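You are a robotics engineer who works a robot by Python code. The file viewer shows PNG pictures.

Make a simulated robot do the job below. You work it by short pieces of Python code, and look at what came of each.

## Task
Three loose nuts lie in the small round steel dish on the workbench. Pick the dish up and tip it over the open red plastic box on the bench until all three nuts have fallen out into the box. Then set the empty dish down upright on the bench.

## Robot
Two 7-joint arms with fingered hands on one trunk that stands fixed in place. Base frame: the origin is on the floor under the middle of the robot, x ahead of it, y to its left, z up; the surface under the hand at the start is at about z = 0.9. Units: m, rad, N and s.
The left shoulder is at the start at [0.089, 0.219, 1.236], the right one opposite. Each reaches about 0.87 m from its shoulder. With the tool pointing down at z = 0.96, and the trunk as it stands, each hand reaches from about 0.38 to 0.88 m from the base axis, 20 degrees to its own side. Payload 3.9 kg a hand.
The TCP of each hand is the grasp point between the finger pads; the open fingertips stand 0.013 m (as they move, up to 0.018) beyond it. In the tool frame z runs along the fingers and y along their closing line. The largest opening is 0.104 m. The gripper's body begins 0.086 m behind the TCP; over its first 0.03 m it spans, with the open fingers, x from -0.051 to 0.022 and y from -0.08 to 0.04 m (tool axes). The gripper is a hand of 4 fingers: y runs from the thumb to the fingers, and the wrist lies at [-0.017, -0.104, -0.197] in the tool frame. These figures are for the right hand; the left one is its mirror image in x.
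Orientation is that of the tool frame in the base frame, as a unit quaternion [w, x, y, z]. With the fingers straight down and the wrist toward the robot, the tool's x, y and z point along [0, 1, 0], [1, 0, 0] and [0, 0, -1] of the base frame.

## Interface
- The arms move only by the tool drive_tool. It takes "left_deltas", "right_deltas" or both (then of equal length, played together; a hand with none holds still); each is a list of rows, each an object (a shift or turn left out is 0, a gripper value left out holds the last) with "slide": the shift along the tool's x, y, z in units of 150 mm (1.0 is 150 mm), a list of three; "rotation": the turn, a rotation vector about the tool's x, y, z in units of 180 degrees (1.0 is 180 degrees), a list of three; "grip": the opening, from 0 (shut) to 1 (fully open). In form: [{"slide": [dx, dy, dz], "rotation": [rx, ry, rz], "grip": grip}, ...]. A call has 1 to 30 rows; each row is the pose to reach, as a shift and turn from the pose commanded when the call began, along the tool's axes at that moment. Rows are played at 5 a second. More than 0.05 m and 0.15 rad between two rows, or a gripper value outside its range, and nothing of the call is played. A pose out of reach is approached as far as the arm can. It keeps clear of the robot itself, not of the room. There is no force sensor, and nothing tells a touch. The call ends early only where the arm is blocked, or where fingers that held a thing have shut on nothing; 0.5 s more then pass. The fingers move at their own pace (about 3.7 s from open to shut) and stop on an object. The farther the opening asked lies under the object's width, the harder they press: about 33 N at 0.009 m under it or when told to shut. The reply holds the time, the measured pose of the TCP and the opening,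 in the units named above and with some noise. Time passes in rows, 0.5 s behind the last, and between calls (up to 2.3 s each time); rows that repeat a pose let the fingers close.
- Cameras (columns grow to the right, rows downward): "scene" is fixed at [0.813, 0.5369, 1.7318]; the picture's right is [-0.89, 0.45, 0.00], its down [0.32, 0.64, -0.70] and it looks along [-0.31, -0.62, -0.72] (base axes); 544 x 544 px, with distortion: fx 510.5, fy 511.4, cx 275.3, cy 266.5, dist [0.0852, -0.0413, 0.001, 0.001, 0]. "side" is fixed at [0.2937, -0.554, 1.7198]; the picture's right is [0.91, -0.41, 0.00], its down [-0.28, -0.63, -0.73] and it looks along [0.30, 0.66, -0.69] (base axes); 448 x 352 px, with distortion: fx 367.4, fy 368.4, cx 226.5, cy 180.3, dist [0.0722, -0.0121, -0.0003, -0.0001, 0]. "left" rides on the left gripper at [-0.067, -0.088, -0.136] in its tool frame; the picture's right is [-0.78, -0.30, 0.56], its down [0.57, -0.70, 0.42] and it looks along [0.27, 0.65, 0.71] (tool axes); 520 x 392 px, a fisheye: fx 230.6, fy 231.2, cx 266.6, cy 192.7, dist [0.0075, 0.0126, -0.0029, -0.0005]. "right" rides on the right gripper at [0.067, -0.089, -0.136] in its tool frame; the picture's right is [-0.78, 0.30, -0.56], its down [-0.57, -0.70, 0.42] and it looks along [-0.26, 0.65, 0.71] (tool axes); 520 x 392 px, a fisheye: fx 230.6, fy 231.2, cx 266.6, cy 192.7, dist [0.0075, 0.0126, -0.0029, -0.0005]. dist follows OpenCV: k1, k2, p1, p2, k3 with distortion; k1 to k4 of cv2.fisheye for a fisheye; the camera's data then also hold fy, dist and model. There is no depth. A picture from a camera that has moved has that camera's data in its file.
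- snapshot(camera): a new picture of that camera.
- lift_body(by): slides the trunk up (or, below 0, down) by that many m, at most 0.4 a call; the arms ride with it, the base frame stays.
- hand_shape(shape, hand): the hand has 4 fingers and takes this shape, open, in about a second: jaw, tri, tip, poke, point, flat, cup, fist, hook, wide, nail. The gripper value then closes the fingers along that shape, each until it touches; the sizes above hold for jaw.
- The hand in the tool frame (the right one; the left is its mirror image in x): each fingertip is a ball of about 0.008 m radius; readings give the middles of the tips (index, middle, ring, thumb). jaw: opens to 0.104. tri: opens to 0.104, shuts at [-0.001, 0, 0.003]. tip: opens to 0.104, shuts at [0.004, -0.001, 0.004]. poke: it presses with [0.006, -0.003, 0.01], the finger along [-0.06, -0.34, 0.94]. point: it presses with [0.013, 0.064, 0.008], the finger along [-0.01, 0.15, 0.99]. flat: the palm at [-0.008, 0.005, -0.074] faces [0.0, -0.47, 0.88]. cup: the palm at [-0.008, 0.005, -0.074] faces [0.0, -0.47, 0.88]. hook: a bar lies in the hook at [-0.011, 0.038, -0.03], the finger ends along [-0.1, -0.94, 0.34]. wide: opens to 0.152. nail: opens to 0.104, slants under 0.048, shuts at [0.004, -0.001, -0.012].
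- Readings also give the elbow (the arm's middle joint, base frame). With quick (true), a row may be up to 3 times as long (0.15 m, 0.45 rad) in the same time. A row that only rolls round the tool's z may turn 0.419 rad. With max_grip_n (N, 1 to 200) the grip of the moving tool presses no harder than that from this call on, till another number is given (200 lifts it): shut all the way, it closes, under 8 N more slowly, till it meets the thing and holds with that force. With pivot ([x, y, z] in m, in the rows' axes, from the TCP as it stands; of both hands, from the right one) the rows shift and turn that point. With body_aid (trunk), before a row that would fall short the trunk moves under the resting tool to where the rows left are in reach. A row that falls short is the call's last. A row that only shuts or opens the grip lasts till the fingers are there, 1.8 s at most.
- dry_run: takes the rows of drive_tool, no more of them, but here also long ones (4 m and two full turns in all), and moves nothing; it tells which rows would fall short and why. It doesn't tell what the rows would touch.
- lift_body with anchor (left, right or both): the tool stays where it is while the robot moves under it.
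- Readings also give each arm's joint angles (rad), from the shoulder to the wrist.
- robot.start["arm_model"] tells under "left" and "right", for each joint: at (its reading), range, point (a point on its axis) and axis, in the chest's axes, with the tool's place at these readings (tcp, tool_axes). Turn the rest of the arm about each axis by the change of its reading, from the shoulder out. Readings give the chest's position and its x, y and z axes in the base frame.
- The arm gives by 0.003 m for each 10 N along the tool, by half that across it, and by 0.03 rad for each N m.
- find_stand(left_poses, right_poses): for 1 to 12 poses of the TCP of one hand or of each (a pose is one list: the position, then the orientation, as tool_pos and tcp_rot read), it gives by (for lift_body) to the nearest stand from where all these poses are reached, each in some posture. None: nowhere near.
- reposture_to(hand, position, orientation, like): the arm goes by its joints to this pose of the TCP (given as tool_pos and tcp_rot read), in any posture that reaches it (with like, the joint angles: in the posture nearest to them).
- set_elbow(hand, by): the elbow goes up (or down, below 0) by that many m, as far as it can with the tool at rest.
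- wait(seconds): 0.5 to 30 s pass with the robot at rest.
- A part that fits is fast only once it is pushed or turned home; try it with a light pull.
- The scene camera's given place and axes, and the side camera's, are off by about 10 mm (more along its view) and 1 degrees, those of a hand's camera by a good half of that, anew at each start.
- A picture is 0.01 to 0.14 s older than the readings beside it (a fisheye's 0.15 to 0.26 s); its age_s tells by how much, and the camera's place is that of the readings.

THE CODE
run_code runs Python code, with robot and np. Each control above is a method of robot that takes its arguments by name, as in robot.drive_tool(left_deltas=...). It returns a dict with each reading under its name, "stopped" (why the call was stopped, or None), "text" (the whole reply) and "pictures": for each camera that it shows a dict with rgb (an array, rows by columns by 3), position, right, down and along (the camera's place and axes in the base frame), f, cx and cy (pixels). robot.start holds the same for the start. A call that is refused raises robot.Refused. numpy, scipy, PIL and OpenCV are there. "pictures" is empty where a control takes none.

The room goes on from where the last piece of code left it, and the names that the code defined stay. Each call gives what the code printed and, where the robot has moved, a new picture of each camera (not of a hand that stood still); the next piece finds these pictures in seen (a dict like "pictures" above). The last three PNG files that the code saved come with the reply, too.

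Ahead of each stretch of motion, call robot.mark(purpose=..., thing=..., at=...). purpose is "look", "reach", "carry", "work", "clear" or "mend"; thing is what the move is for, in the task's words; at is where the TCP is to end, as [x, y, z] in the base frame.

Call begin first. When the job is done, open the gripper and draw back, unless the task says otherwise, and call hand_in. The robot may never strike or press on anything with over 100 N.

Request:
begin()

```text
The code runs in /workdir/runs/start0.
time_s: 0.0
left_tool_pos: [0.5361, 0.2833, 1.3395]
left_tcp_rot: [0.001, 0.706, 0.708, 0.0]
left_gripper_width: 0.1035
left_shape: jaw
left_fingertips: [[-0.0123, 0.059, 0.0027], [0.0107, 0.06, 0.0037], [0.0344, 0.0601, -0.0003], [-0.0002, -0.06, 0.0018]]
left_joint angles: [1.166, 1.196, -0.201, 1.906, 1.312, -1.972, 0.735]
left_elbow: [0.268, 0.4458, 1.2552]
right_tool_pos: [0.5559, -0.2906, 1.3476]
right_tcp_rot: [0.0, 0.707, 0.707, -0.001]
right_gripper_width: 0.1036
right_shape: jaw
right_fingertips: [[0.0127, 0.0589, 0.0025], [-0.0113, 0.0608, 0.0039], [-0.0341, 0.0591, -0.0002], [-0.0001, -0.06, 0.0014]]
right_joint angles: [1.265, 1.276, -0.356, 1.815, 1.37, -1.866, 0.7]
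right_elbow: [0.2584, -0.4501, 1.2858]
trunk travel left (down, up): [-0.677, 0.263]
chest position: [-0.0002, -0.0005, 1.2242]
chest axes: [[1.0, 0.0, -0.0002], [0.0, 1.0, 0.0], [0.0002, 0.0, 1.0]]
at 0 s; pictures: scene, right, left, side
```

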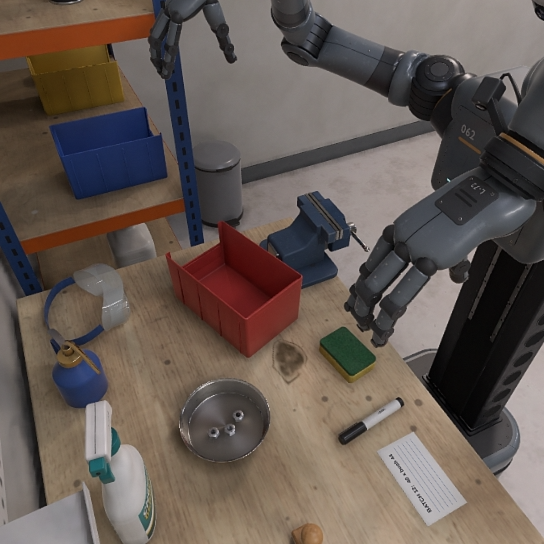

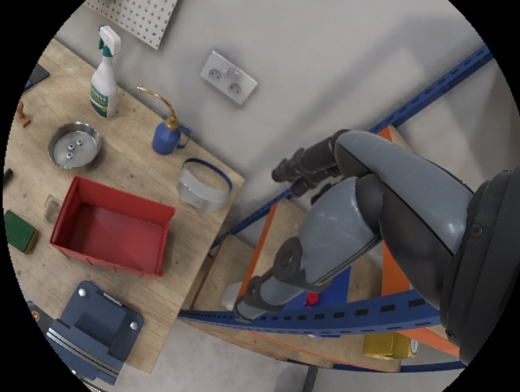

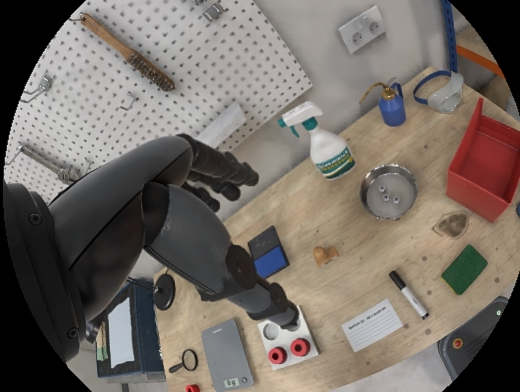

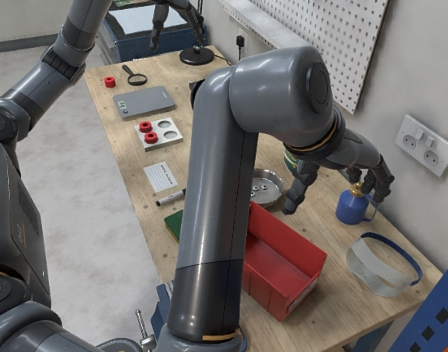

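```python
import numpy as np, cv2
from PIL import Image
S=robot.start
print(S.keys())
for k,p in S['pictures'].items():
    print(k,{a:(b if a!='rgb' else b.shape) for a,b in p.items()})
print(S['arm_model'])
def save(p,name,box=None,sc=3):
    im=Image.fromarray(np.asarray(p['rgb']).astype(np.uint8))
    if box: im=im.crop(box)
    im=im.resize((int(im.width*sc),int(im.height*sc)),Image.BICUBIC); im.save(name)
P=S['pictures']
save(P['scene'],'a.png',(140,200,340,480),4)
save(P['left'],'b.png',(340,80,520,250),5)
save(P['right'],'c.png',(30,100,200,290),5)
```

```text
dict_keys(['stopped', 'text', 'time_s', 'left_tool_pos', 'left_tcp_rot', 'left_gripper_width', 'left_shape', 'left_fingertips', 'left_joint angles', 'left_elbow', 'right_tool_pos', 'right_tcp_rot', 'right_gripper_width', 'right_shape', 'right_fingertips', 'right_joint angles', 'right_elbow', 'trunk travel left (down, up)', 'chest position', 'chest axes', 'pictures', 'arm_model'])
scene {'position': array([0.813 , 0.5369, 1.7318]), 'right': array([-0.8931,  0.4498,  0.    ]), 'down': array([ 0.3228,  0.641 , -0.6964]), 'along': array([-0.3132, -0.622 , -0.7177]), 'f': 510.5, 'cx': 275.3, 'cy': 266.5, 'fy': 511.4, 'dist': array([ 0.0852, -0.0413,  0.001 ,  0.001 ,  0.    ]), 'model': 'radial', 'age_s': 0.028, 'rgb': (544, 544, 3)}
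right {'position': array([ 0.4675, -0.2228,  1.4844]), 'right': array([ 0.2966, -0.7758,  0.5568]), 'down': array([-0.7018, -0.5725, -0.4239]), 'along': array([ 0.6477, -0.2651, -0.7142]), 'f': 230.6, 'cx': 266.6, 'cy': 192.7, 'fy': 231.2, 'dist': array([ 0.0075,  0.0126, -0.0029, -0.0005]), 'model': 'fisheye', 'age_s': 0.199, 'rgb': (392, 520, 3)}
left {'position': array([0.4466, 0.2164, 1.4755]), 'right': array([-0.2936, -0.7767, -0.5574]), 'down': array([-0.701 ,  0.5712, -0.4268]), 'along': array([ 0.6498,  0.2654, -0.7123]), 'f': 230.6, 'cx': 266.6, 'cy': 192.7, 'fy': 231.2, 'dist': array([ 0.0075,  0.0126, -0.0029, -0.0005]), 'model': 'fisheye', 'age_s': 0.219, 'rgb': (392, 520, 3)}
side {'position': array([ 0.2937, -0.554 ,  1.7198]), 'right': array([ 0.911 , -0.4124,  0.    ]), 'down': array([-0.2839, -0.627 , -0.7254]), 'along': array([ 0.2992,  0.6609, -0.6883]), 'f': 367.4, 'cx': 226.5, 'cy': 180.3, 'fy': 368.4, 'dist': array([ 0.0722, -0.0121, -0.0003, -0.0001,  0.    ]), 'model': 'radial', 'age_s': 0.025, 'rgb': (352, 448, 3)}
{'left': {'at': [1.16588, 1.19485, -0.20106, 1.9059, 1.31196, -1.97187, 0.73496], 'range': [[-1.15192, 2.96706], [-0.40143, 2.56563], [-2.56563, 2.56563], [0.03491, 2.51327], [-2.86234, 2.86234], [-2.00713, 2.00713], [-3.00197, 3.00197]], 'point': [[0.0698, 0.1535, 0.0001], [0.0886, 0.2194, 0.012], [0.1385, 0.2903, 0.0116], [0.2707, 0.445, 0.0334], [0.3259, 0.3972, 0.1197], [0.4307, 0.3002, 0.3124], [0.4639, 0.3003, 0.2685]], 'axis': [[0.0001, -0.9553, -0.2955], [0.3937, -0.2716, 0.8782], [-0.5751, -0.8181, 0.0048], [0.6241, -0.4424, -0.6441], [-0.3105, 0.616, -0.724], [-0.5334, -0.7433, -0.4036], [-0.6031, -0.0003, 0.7976]], 'slides': [False, False, False, False, False, False, False], 'tcp': [0.5355, 0.2834, 0.116], 'tool_axes': [[-0.0019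, 1.0, -0.0011], [1.0, 0.0019, 0.0017], [0.0017, -0.001, -1.0]]}, 'right': {'at': [1.26589, 1.27549, -0.35552, 1.81549, 1.37096, -1.86488, 0.69918], 'range': [[-1.15192, 2.96706], [-0.40143, 2.56563], [-2.56563, 2.56563], [0.03491, 2.51327], [-2.86234, 2.86234], [-2.00713, 2.00713], [-3.00197, 3.00197]], 'point': [[0.0698, -0.1535, 0.0001], [0.0894, -0.2188, 0.0138], [0.1358, -0.2917, 0.0211], [0.2606, -0.4493, 0.0594], [0.3248, -0.4033, 0.1403], [0.4515, -0.3076, 0.32], [0.4846, -0.3076, 0.2761]], 'axis': [[-0.0001, -0.9553, 0.2955], [-0.3001, -0.2819, -0.9113], [0.5348, -0.8408, 0.084], [-0.6361, -0.3352, 0.695], [0.4101, 0.6162, 0.6724], [0.5143, -0.7651, 0.3874], [0.6019, 0.0003, -0.7985]], 'slides': [False, False, False, False, False, False, False], 'tcp': [0.5559, -0.2907, 0.1235], 'tool_axes': [[-0.0005, 1.0, 0.0], [1.0, 0.0005, 0.0002], [0.0002, 0.0, -1.0]]}}
at 0 s; pictures: a.png, b.png, c.png
```

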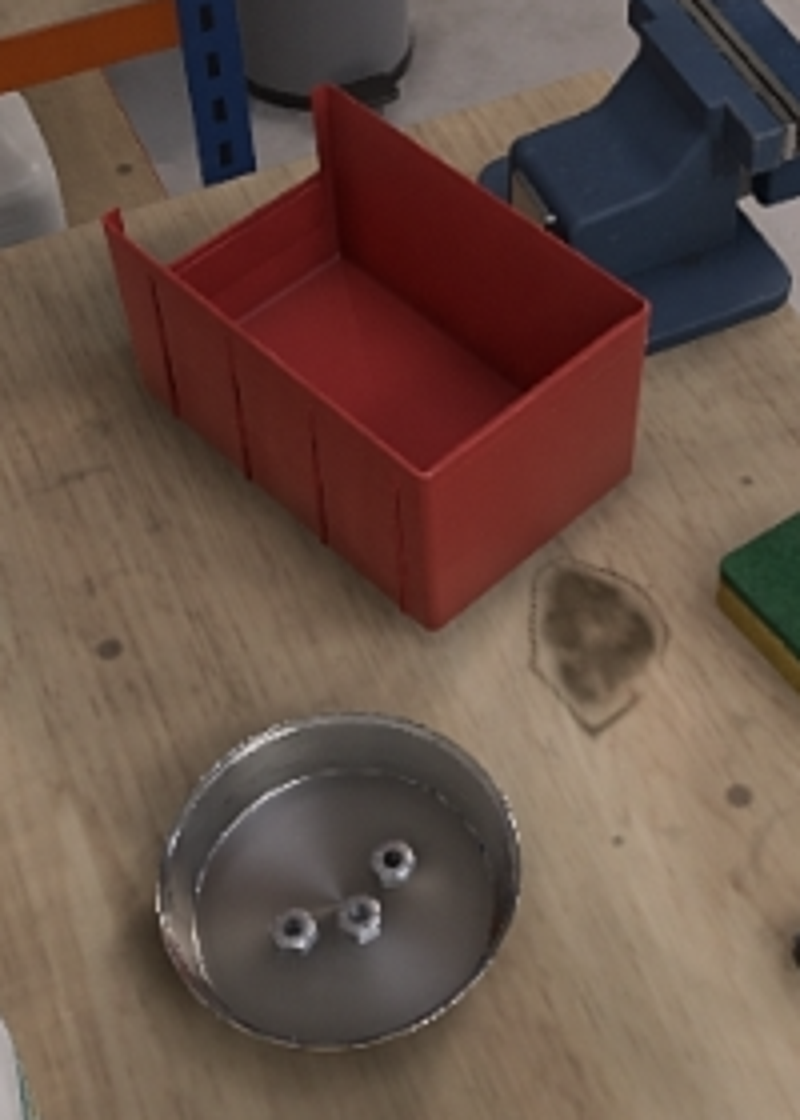

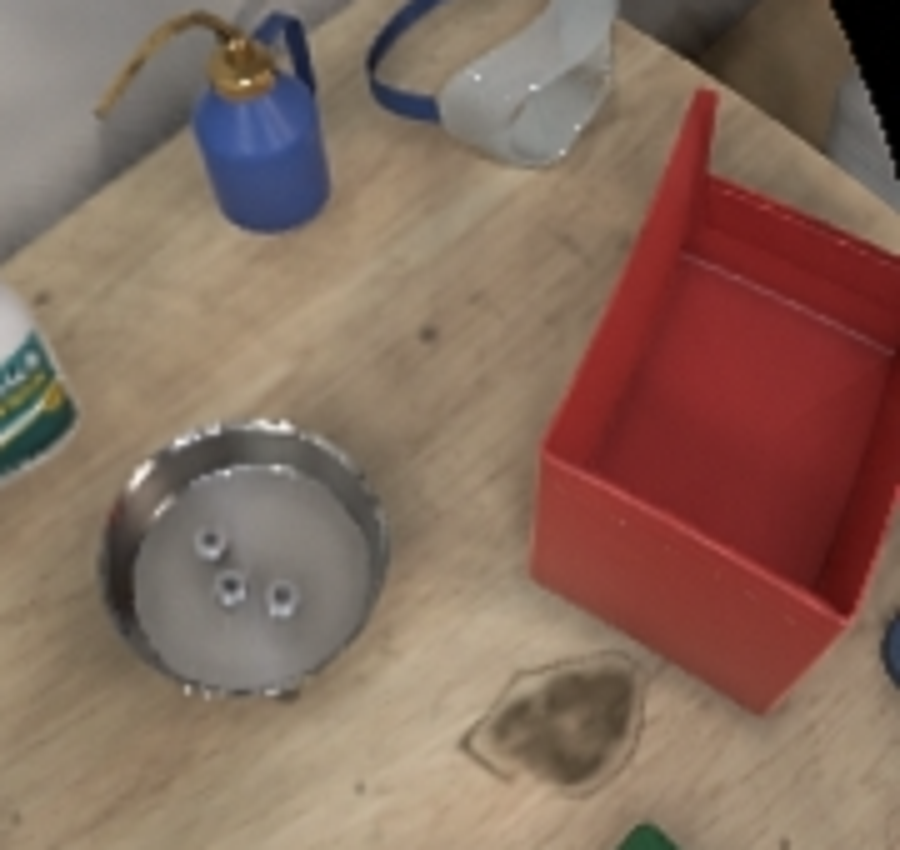

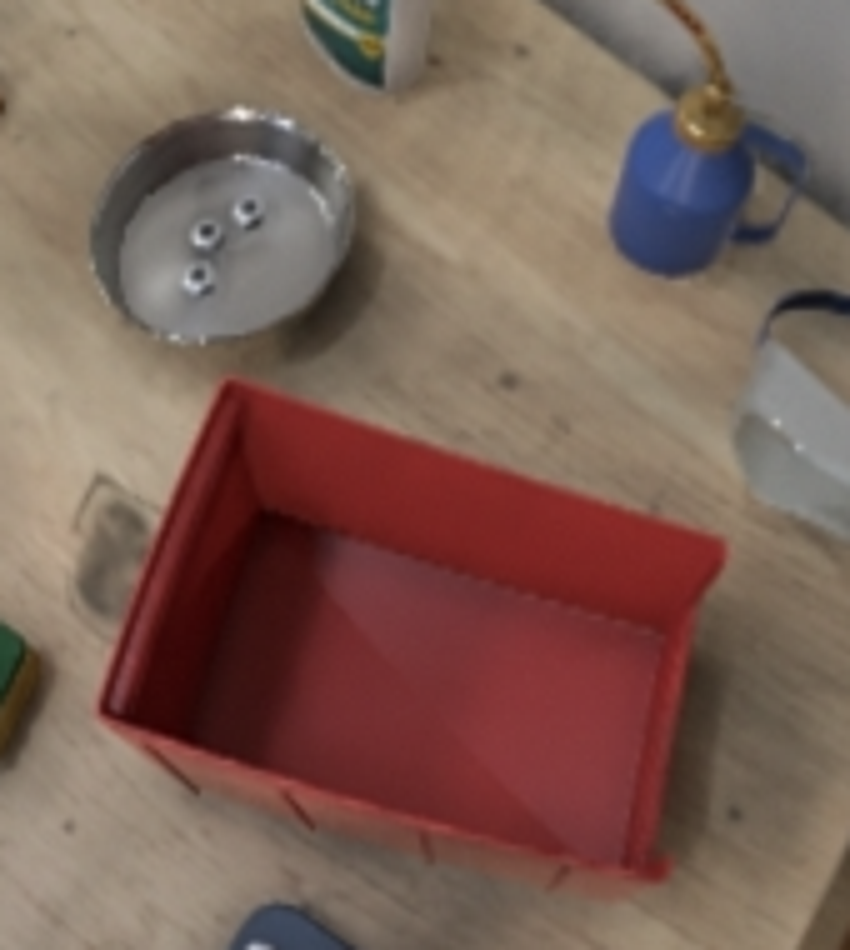

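```python
def KK(p): return np.array([[p['f'],0,p['cx']],[0,p['fy'],p['cy']],[0,0,1.]])
def RR(p):
    R=np.array([p['right'],p['down'],p['along']],float); u,s,v=np.linalg.svd(R); return u@v
def ray(p,uv):
    uv=np.array(uv,float).reshape(-1,1,2)
    if p['model']=='fisheye': n=cv2.fisheye.undistortPoints(uv,KK(p),np.array(p['dist'],float))
    else: n=cv2.undistortPoints(uv,KK(p),np.array(p['dist'],float))
    n=np.c_[n.reshape(-1,2),np.ones(len(n))]; d=n@RR(p); d/=np.linalg.norm(d,axis=1)[:,None]
    return d
def proj(p,X):
    X=np.array(X,float).reshape(-1,3); c=(X-p['position'])@RR(p).T
    if p['model']=='fisheye':
        r=np.hypot(c[:,0],c[:,1]); th=np.arctan2(r,c[:,2]); k=p['dist']
        td=th*(1+k[0]*th**2+k[1]*th**4+k[2]*th**6+k[3]*th**8)
        return np.c_[p['cx']+p['f']*td*c[:,0]/r,p['cy']+p['fy']*td*c[:,1]/r]
    return cv2.projectPoints(c,np.zeros(3),np.zeros(3),KK(p),np.array(p['dist'],float))[0].reshape(-1,2)
def onz(p,uv,z):
    d=ray(p,uv); t=(z-p['position'][2])/d[:,2]; return p['position']+d*t[:,None]
def tri(obs):
    A=np.zeros((3,3));b=np.zeros(3)
    for p,uv in obs:
        d=ray(p,uv)[0];M=np.eye(3)-np.outer(d,d);A+=M;b+=M@p['position']
    X=np.linalg.solve(A,b)
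    return X,[np.round(proj(p,X)[0]-uv,1) for p,uv in obs]
sa=lambda x,y:(140+(x+.5)/4-.5,200+(y+.5)/4-.5)
sb=lambda x,y:(340+(x+.5)/5-.5,80+(y+.5)/5-.5)
sc=lambda x,y:(30+(x+.5)/5-.5,100+(y+.5)/5-.5)
feat={
'n1':[('scene',sa(295,929)),('left',sb(211,542)),('right',sc(249,210))],
'n2':[('scene',sa(360,915)),('left',sb(231,586)),('right',sc(207,233))],
'n3':[('scene',sa(394,860)),('left',sb(281,597)),('right',sc(198,276))],
'knot':[('scene',sa(108,649)),('left',sb(428,333)),('right',sc(509,380))],
'boxtopFL':[('scene',sa(424,474)),('left',sb(545,450)),('right',sc(229,382))],
'boxtopNL':[('scene',sa(648,304)),('left',sb(848,621)),('right',sc(102,714))],
'boxtopFR':[('scene',sa(106,217)),('left',sb(703,90)),('right',sc(724,540))],
'boxtopNR':[('scene',sa(325,86)),('right',sc(668,880))],
'boxbotFL':[('scene',sa(434,630)),('left',sb(533,577))],
'boxbotNL':[('scene',sa(631,473)),('left',sb(762,714))],
'stain':[('scene',sa(595,733)),('left',sb(462,744)),('right',sc(100,476))],
'floorFR':[('left',sb(683,254)),('right',sc(662,632))],
}
for k,v in feat.items():
    X,e=tri([(P[c],uv) for c,uv in v]); print(k,X.round(4),e)
save(P['side'],'a.png',(200,130,448,352),4)
save(P['scene'],'b.png',None,2)
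save(P['left'],'c.png',None,2)
```

```text
n1 [0.7254 0.125  0.9159] [array([-1.5, -1.4]), array([-0.4,  1.3]), array([ 0.1, -0.1])]
n2 [0.6983 0.1317 0.9161] [array([-1.3, -1.6]), array([-0.7,  1.3]), array([0.2, 0. ])]
n3 [0.676  0.1149 0.9165] [array([-1.7, -1.7]), array([-0.7,  1.6]), array([0.1, 0. ])]
knot [ 0.7521 -0.0565  0.9004] [array([-2.1, -1.8]), array([-0.1,  1.8]), array([-0.2, -0.3])]
boxtopFL [0.6095 0.0045 1.0222] [array([-2.9, -2.2]), array([-0.7,  2.5]), array([-0.6,  0.1])]
boxtopNL [ 0.472  -0.0446  1.021 ] [array([-3.9, -2.7]), array([-1.7,  3.5]), array([-1.2,  0.7])]
boxtopFR [ 0.6858 -0.2088  1.0296] [array([-3.6, -2.6]), array([0.3, 2.2]), array([-1.7, -0. ])]
boxtopNR [ 0.5487 -0.2619  1.015 ] [array([-3.1, -0.6]), array([-2.8,  1.7])]
boxbotFL [ 6.069e-01 -4.000e-04  8.947e-01] [array([-2.3, -2.3]), array([-1. ,  2.4])]
boxbotNL [ 0.4755 -0.0463  0.8944] [array([-3.4, -3.3]), array([-1.7,  3.8])]
stain [0.5638 0.0846 0.8944] [array([-2.8, -2.5]), array([-1.7,  2.2]), array([-0.2,  0.6])]
floorFR [ 0.6824 -0.2086  0.914 ] [array([0.4, 0.5]), array([ 0.3, -0.6])]
at 0 s; pictures: a.png, b.png, c.png
```

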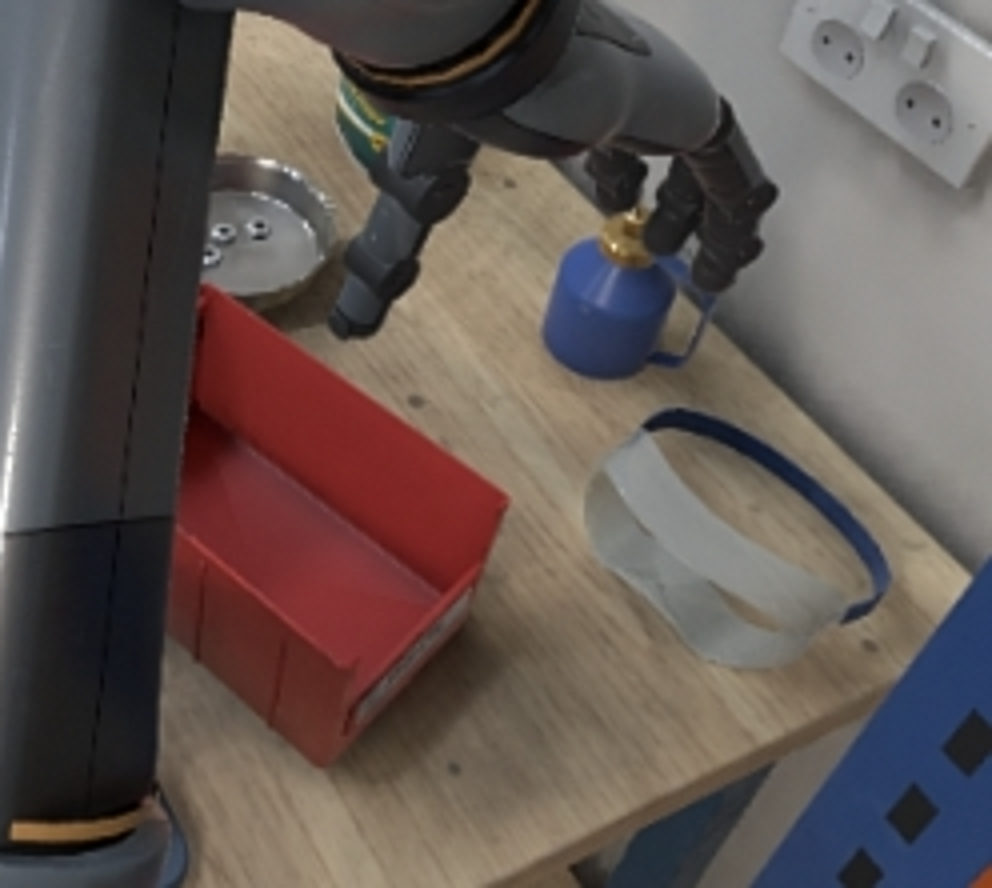

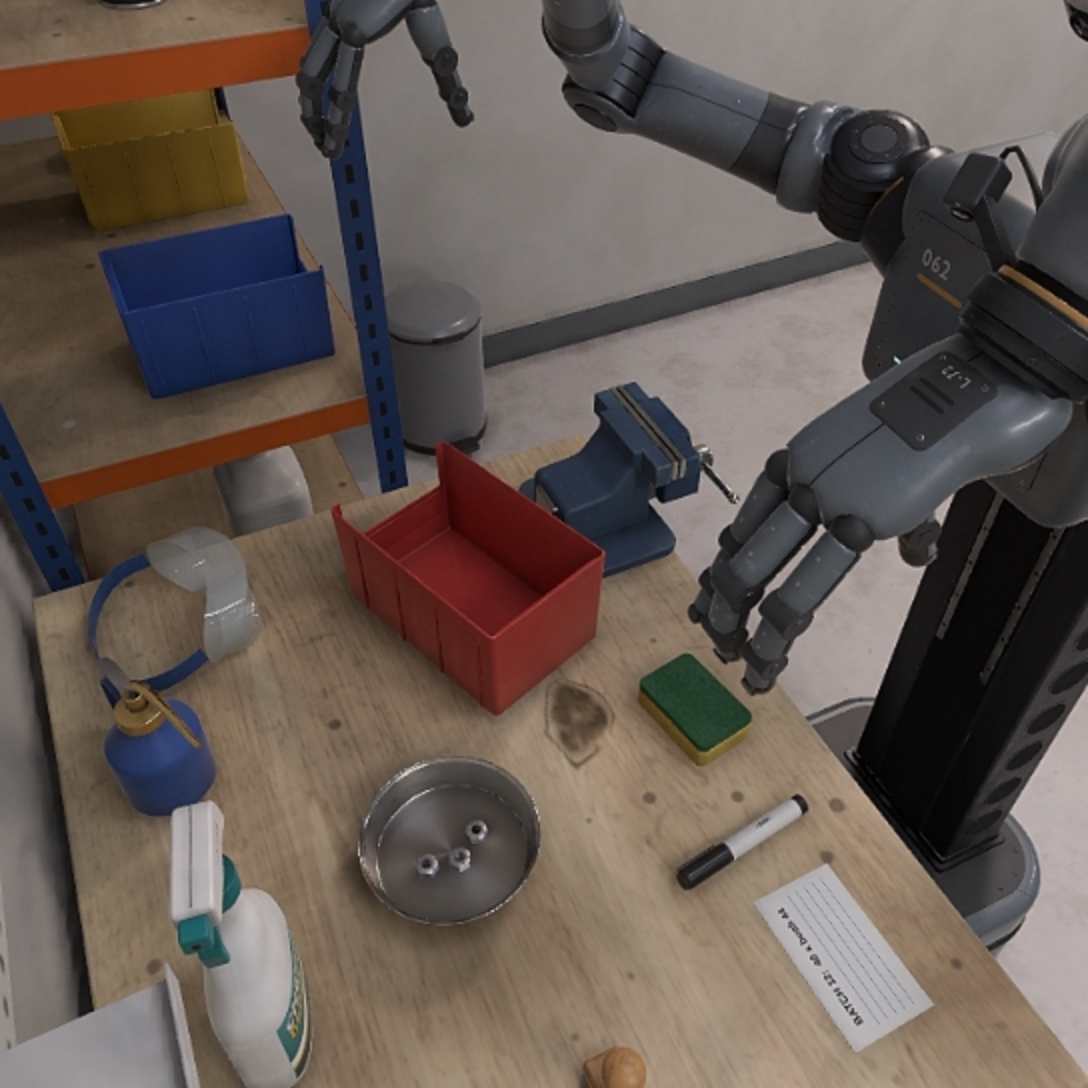

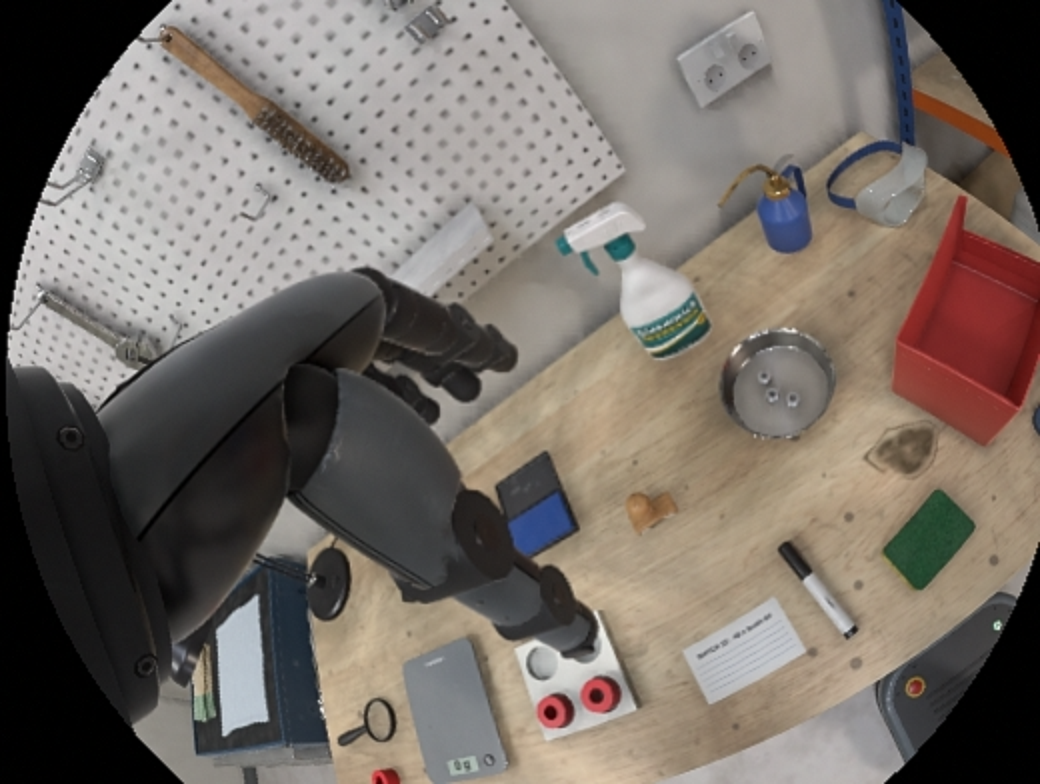

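```python
def avg(cam,n=6):
    ps=[robot.snapshot(camera=cam)['pictures'][cam] for _ in range(n)]
    p=dict(ps[-1]); p['rgb']=np.mean([q['rgb'].astype(float) for q in ps],0)
    for k in ['position','right','down','along']: p[k]=np.mean([q[k] for q in ps],0)
    return p
A={c:avg(c) for c in ['scene','side','left','right']}
def grid(p,name,box,sc,step=10,gam=1.0):
    im=np.clip(255*(np.asarray(p['rgb'],float)/255)**gam,0,255).astype(np.uint8)
    x0,y0,x1,y1=box
    im=cv2.resize(im[y0:y1,x0:x1],None,fx=sc,fy=sc,interpolation=cv2.INTER_CUBIC)
    if step:
        for x in range(-(-x0//step)*step,x1,step):
            u=int((x-x0+.5)*sc); cv2.line(im,(u,0),(u,6),(255,255,0),1); cv2.putText(im,str(x),(u-12,18),0,.35,(255,255,0),1)
        for y in range(-(-y0//step)*step,y1,step):
            v=int((y-y0+.5)*sc); cv2.line(im,(0,v),(6,v),(255,255,0),1); cv2.putText(im,str(y),(8,v+4),0,.35,(255,255,0),1)
    Image.fromarray(im).save(name); return im
grid(A['scene'],'a.png',(170,365,280,475),9)
grid(A['left'],'b.png',(350,155,430,230),12)
grid(A['right'],'c.png',(40,110,115,180),12)
```

```text
at 0 s; pictures: a.png, b.png, c.png
```

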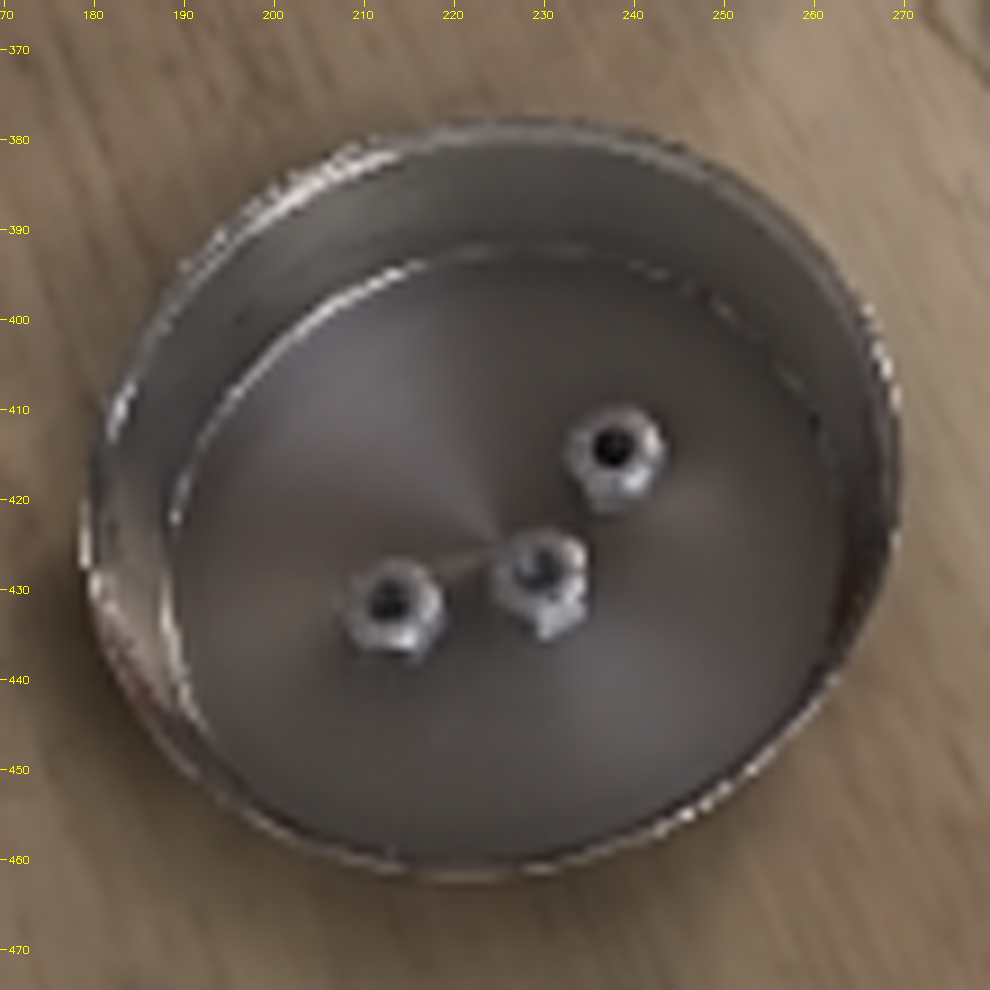

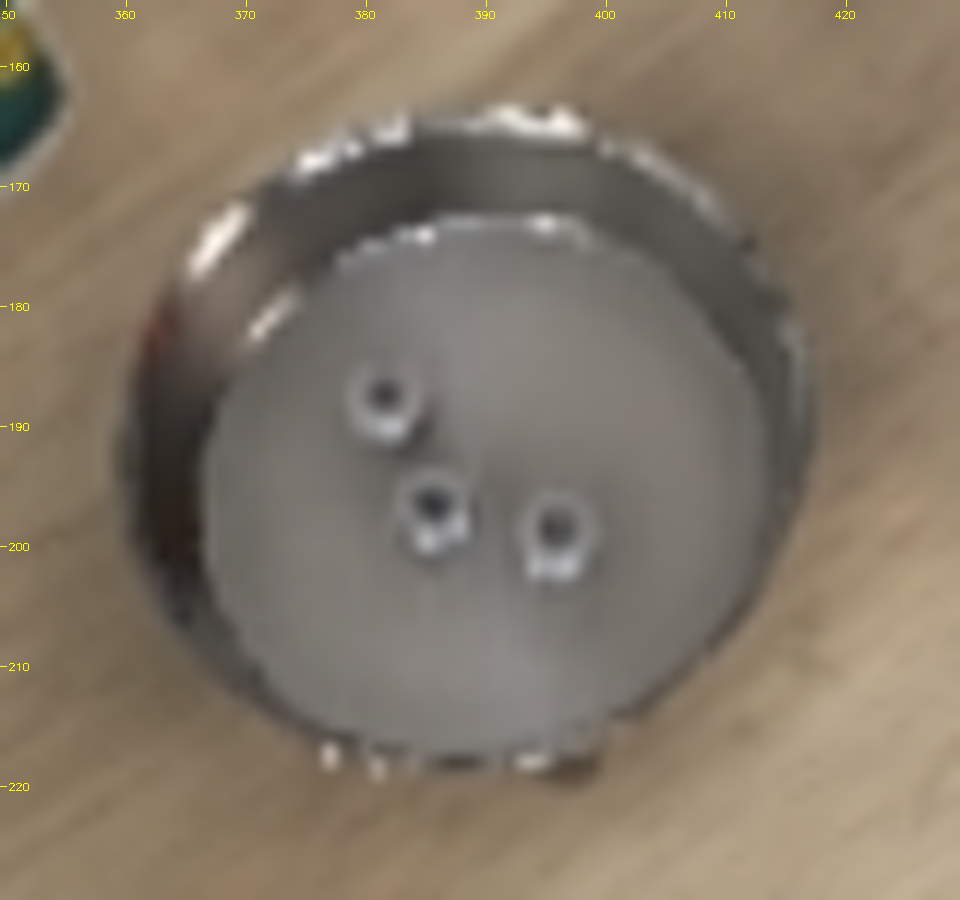

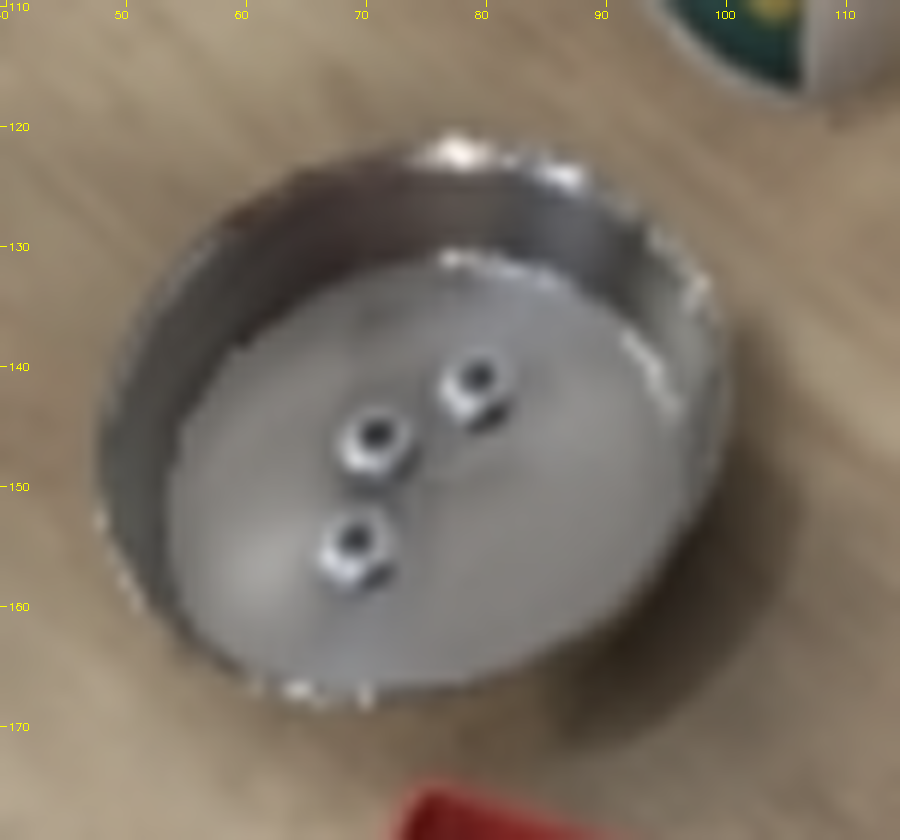

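```python
def ortho(p,z=0.9,x=(0.3,1.05),y=(-0.4,0.6),res=0.001):
    xs=np.arange(x[1],x[0],-res); ys=np.arange(y[1],y[0],-res)
    X,Y=np.meshgrid(xs,ys,indexing='ij'); uv=proj(p,np.c_[X.ravel(),Y.ravel(),np.full(X.size,z)]).reshape(X.shape+(2,)).astype(np.float32)
    return cv2.remap(np.asarray(p['rgb']).astype(np.float32),uv[...,0],uv[...,1],cv2.INTER_CUBIC).clip(0,255).astype(np.uint8)
for c,n in [('scene','a'),('left','b'),('right','c')]: Image.fromarray(ortho(A[c])).save(n+'.png')
```

```text
at 0 s; pictures: a.png, b.png, c.png
```

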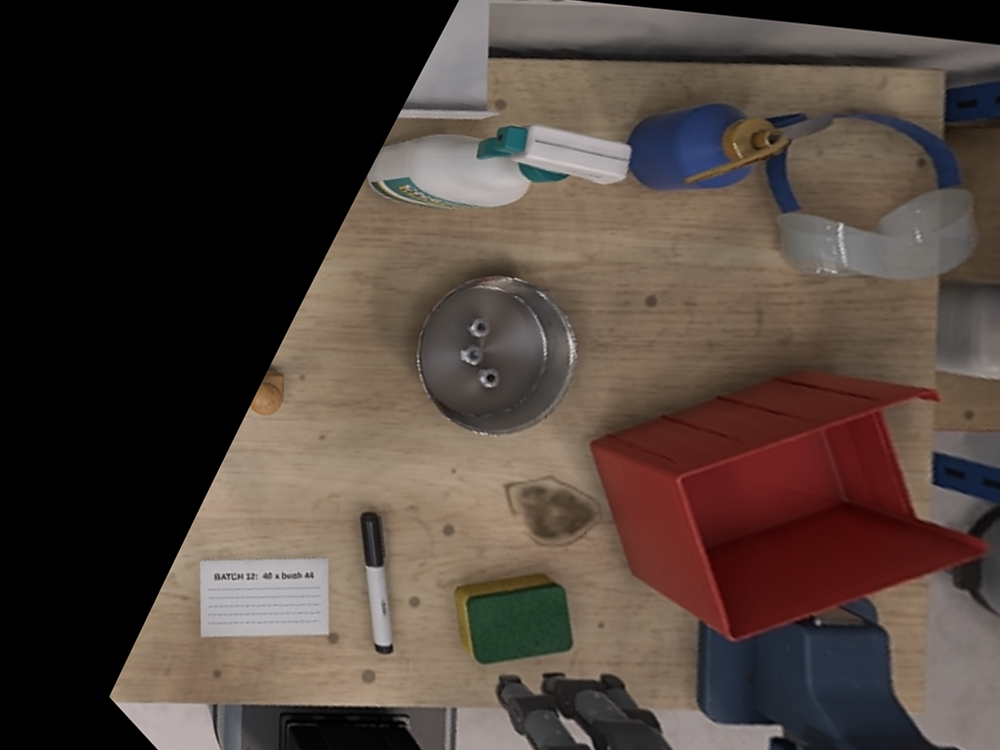

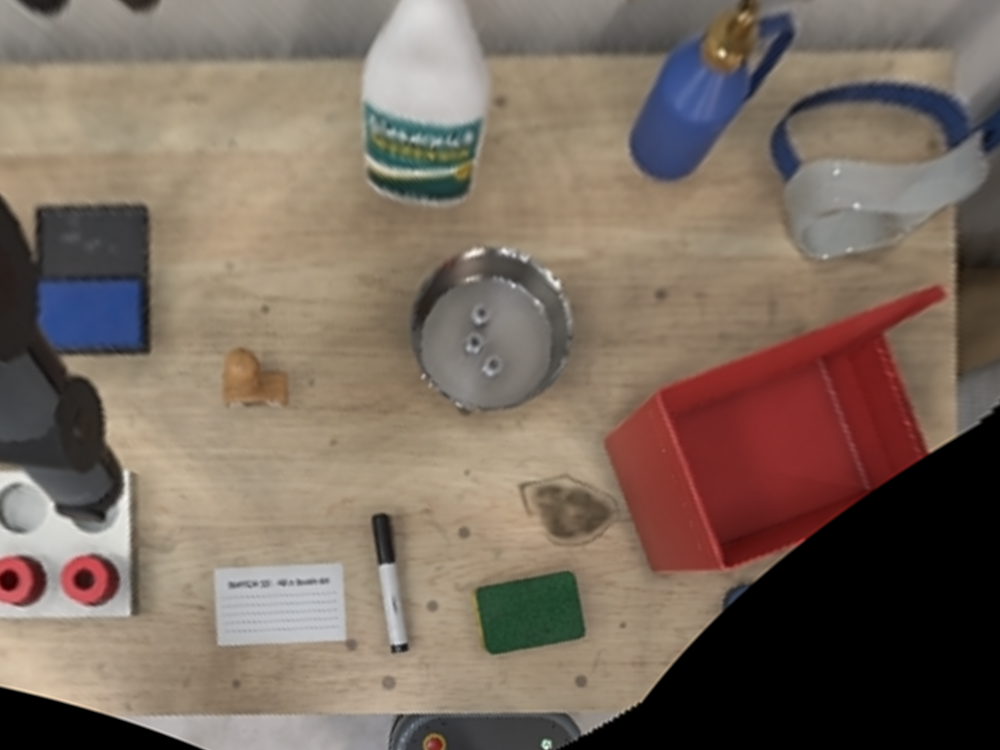

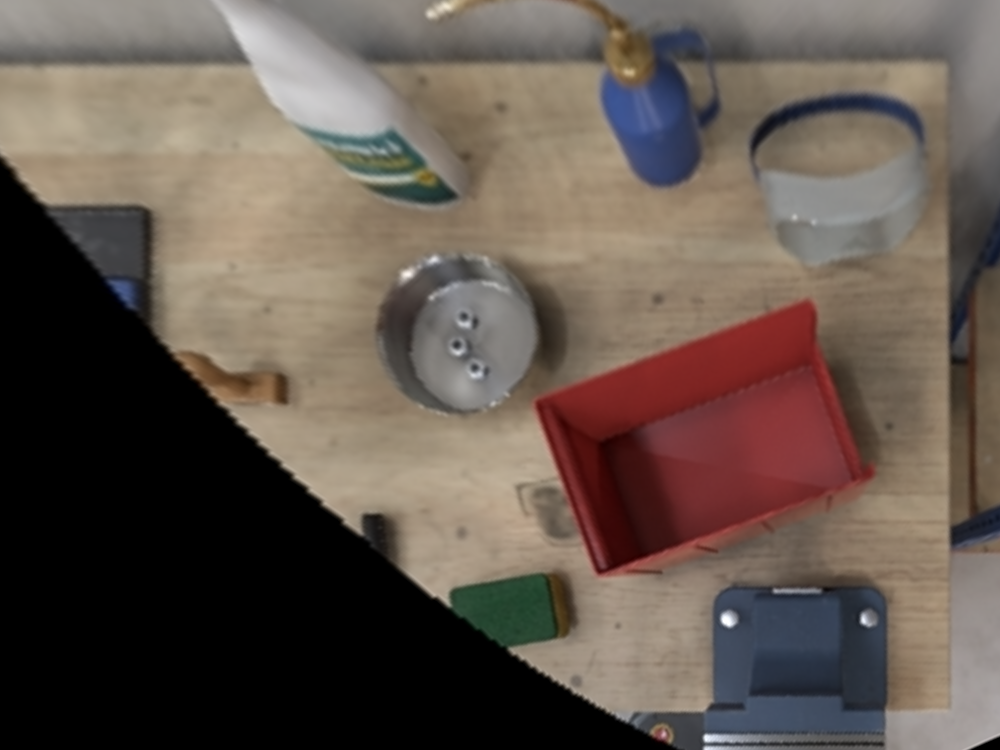

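```python
from scipy.optimize import least_squares
from scipy.spatial.transform import Rotation as Rot, Slerp
def o2uv(c,u,v): return proj(A[c],[1.05-v*.001,0.6-u*.001,0.9])[0]
flat={
'k1':{'scene':(651,301),'left':(660,294),'right':(657,299)},
'k2':{'scene':(500,104),'left':(500,101),'right':(500,106)},
'k3':{'scene':(448,530),'left':(464,533),'right':(461,533)},
'k4':{'scene':(414,602),'left':(432,606)},
'k5':{'scene':(368,677),'left':(388,683)},
'k6':{'scene':(217,674),'left':(236,684)},
'k7':{'scene':(601,625),'left':(623,625),'right':(618,625)},
'k8':{'left':(581,681),'right':(576,681)},
'c1':{'scene':(201,560),'left':(215,569)},
'c2':{'scene':(328,559),'left':(343,563)},
'c3':{'scene':(328,634),'left':(346,640)},
'c4':{'scene':(201,636),'left':(218,645)},
'k9':{'scene':(322,437),'left':(333,442),'right':(332,441)},
'k10':{'scene':(454,471),'left':(467,472)},
'k11':{'left':(237,309),'right':(238,309)},
'corner':{'scene':(945,70),'left':(953,49),'right':(947,62)},
}
flat={k:{c:o2uv(c,*uv) for c,uv in v.items()} for k,v in flat.items()}
sd=lambda x,y:(200+(x+.5)/4-.5,130+(y+.5)/4-.5)
flat['k1']['side']=sd(416,402); flat['k2']['side']=sd(509,184)
flat['k12']={'side':sd(454,768),'right':o2uv('right',889,426)}
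g=lambda b,s:(lambda x,y:(b[0]+(x+.5)/s-.5,b[1]+(y+.5)/s-.5))
ga,gb,gc=g((170,365),9),g((350,155),12),g((40,110),12)
free={
'n1':{'scene':ga(392,600),'left':gb(385,395),'right':gc(478,376),'side':sd(259,227)},
'n2':{'scene':ga(540,568),'left':gb(433,503),'right':gc(376,435),'side':sd(223,231)},
'n3':{'scene':ga(613,447),'left':gb(556,528),'right':gc(357,539),'side':sd(210,253)},
'FL':dict(feat['boxtopFL']),'NL':dict(feat['boxtopNL']),'FR':dict(feat['boxtopFR']),
}
free['FR']['side']=sd(508,497); free['FL']['side']=sd(205,286)
rim={'scene':[ga(*q) for q in [(520,128),(680,160),(800,240),(880,350),(895,470),(870,610),(800,722),(690,815),(560,867),(440,877),(300,840),(180,745),(100,610),(87,520),(120,410),(200,270),(290,195),(380,153)]],
'left':[gb(*q) for q in [(520,120),(640,157),(740,240),(800,360),(800,470),(750,610),(640,710),(530,760),(380,765),(230,690),(140,560),(122,450),(160,320),(220,235),(315,160),(395,130)]],
'right':[gc(*q) for q in [(458,152),(562,175),(660,240),(698,290),(722,380),(690,510),(600,620),(480,680),(365,697),(298,692),(190,645),(102,520),(103,430),(160,300),(240,215),(340,168)]]}
flo={'scene':[ga(*q) for q in [(175,515),(210,432),(270,360),(340,303),(400,273),(500,250),(580,253),(655,272),(725,310),(790,380),(166,620),(188,700)]],
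'left':[gb(*q) for q in [(545,223),(425,235),(345,262),(270,320),(205,470),(215,590),(670,285),(745,380),(765,470)]],
'right':[gc(*q) for q in [(452,258),(545,280),(640,350),(672,400),(240,350),(175,450),(165,530),(340,285)]]}
cams=['scene','side','left','right']
def adj(p,d):
    q=dict(p); R=RR(p)@Rot.from_rotvec(d[3:]).as_matrix().T
    q['position']=p['position']+d[:3]; q['right'],q['down'],q['along']=R; return q
fk=list(flat); gk=list(free)
x0=np.r_[np.zeros(24),0.9,np.concatenate([onz(A[list(flat[k])[0]],flat[k][list(flat[k])[0]],.9)[0,:2] for k in fk]),np.concatenate([tri([(A[c],uv) for c,uv in free[k].items()])[0] for k in gk]),.705,.12,.935,.075,.903,.063]
def unpack(x):
    C={c:adj(A[c],x[6*i:6*i+6]) for i,c in enumerate(cams)}; z=x[24]
    F=x[25:25+2*len(fk)].reshape(-1,2); G=x[25+2*len(fk):-6].reshape(-1,3); return C,z,F,G,x[-6:]
def res(x):
    C,z,F,G,D=unpack(x); r=[]
    for i,c in enumerate(cams):
        s=1 if i<2 else .55
        r+=list(x[6*i:6*i+3]/(.007*s))+list(x[6*i+3:6*i+6]/(.011*s))
    r.append((z-.9)/.01)
    for k,f in zip(fk,F):
        for c,uv in flat[k].items(): r+=list((proj(C[c],[*f,z])[0]-uv)/.4)
    for k,f in zip(gk,G):
        for c,uv in free[k].items(): r+=list((proj(C[c],f)[0]-uv)/(.4 if k[0]=='n' else .8))
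    for c,uv in rim.items(): r+=list((np.linalg.norm(onz(C[c],uv,D[2])[:,:2]-D[:2],axis=1)-D[3])/.001)
    for c,uv in flo.items(): r+=list((np.linalg.norm(onz(C[c],uv,D[4])[:,:2]-D[:2],axis=1)-D[5])/.001)
    return np.array(r)
sol=least_squares(res,x0,loss='soft_l1',x_scale=.01)
C,zb,F,G,D=unpack(sol.x)
print(sol.cost,len(sol.fun),np.abs(sol.fun).max()); print(sol.x[:24].reshape(4,6).round(4)); print('bench',zb); print(dict(zip(gk,G.round(4)))); print('dish',D.round(4))
cov=np.linalg.inv(sol.jac.T@sol.jac); print(np.sqrt(np.diag(cov))[[24,-6,-5,-4,-3,-2,-1]])
def Tq(q): return Rot.from_quat([q[1],q[2],q[3],q[0]]).as_matrix()
im=cv2.resize(A['scene']['rgb'].astype(np.uint8),None,fx=2,fy=2,interpolation=cv2.INTER_CUBIC)
im2=cv2.resize(A['side']['rgb'].astype(np.uint8),None,fx=2,fy=2,interpolation=cv2.INTER_CUBIC)
for h in ['left','right']:
    W=np.array(S[h+'_fingertips'])@Tq(S[h+'_tcp_rot']).T+S[h+'_tool_pos']
    for I,c in [(im,'scene'),(im2,'side')]:
        for cc,col in [(A,(255,0,0)),(C,(0,255,0))]:
            for u,v in proj(cc[c],W): cv2.circle(I,(int(2*u+1),int(2*v+1)),2,col,-1)
Image.fromarray(im).save('a.png');Image.fromarray(im2).save('b.png')
```

```text
21.42655212543101 234 2.3313288624139505
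[[-0.0023  0.0014 -0.0064 -0.0094  0.0134  0.0256]
 [-0.0074 -0.0036  0.0013 -0.0036  0.0033 -0.0019]
 [ 0.0026 -0.0006 -0.0008  0.0062  0.002  -0.0044]
 [ 0.      0.0012  0.0011  0.003  -0.003   0.003 ]]
bench 0.9058831444394879
{'n1': array([0.7232, 0.1252, 0.9275]), 'n2': array([0.696 , 0.1315, 0.928 ]), 'n3': array([0.6748, 0.1145, 0.9279]), 'FL': array([0.6102, 0.0047, 1.0285]), 'NL': array([ 0.4746, -0.045 ,  1.0289]), 'FR': array([ 0.6892, -0.2089,  1.0303])}
dish [0.6989 0.12   0.9447 0.0734 0.9173 0.0633]
[0.00525281 0.00369861 0.00318204 0.0049615  0.0005659  0.00527047
 0.00065714]
at 0 s; pictures: a.png, b.png
```

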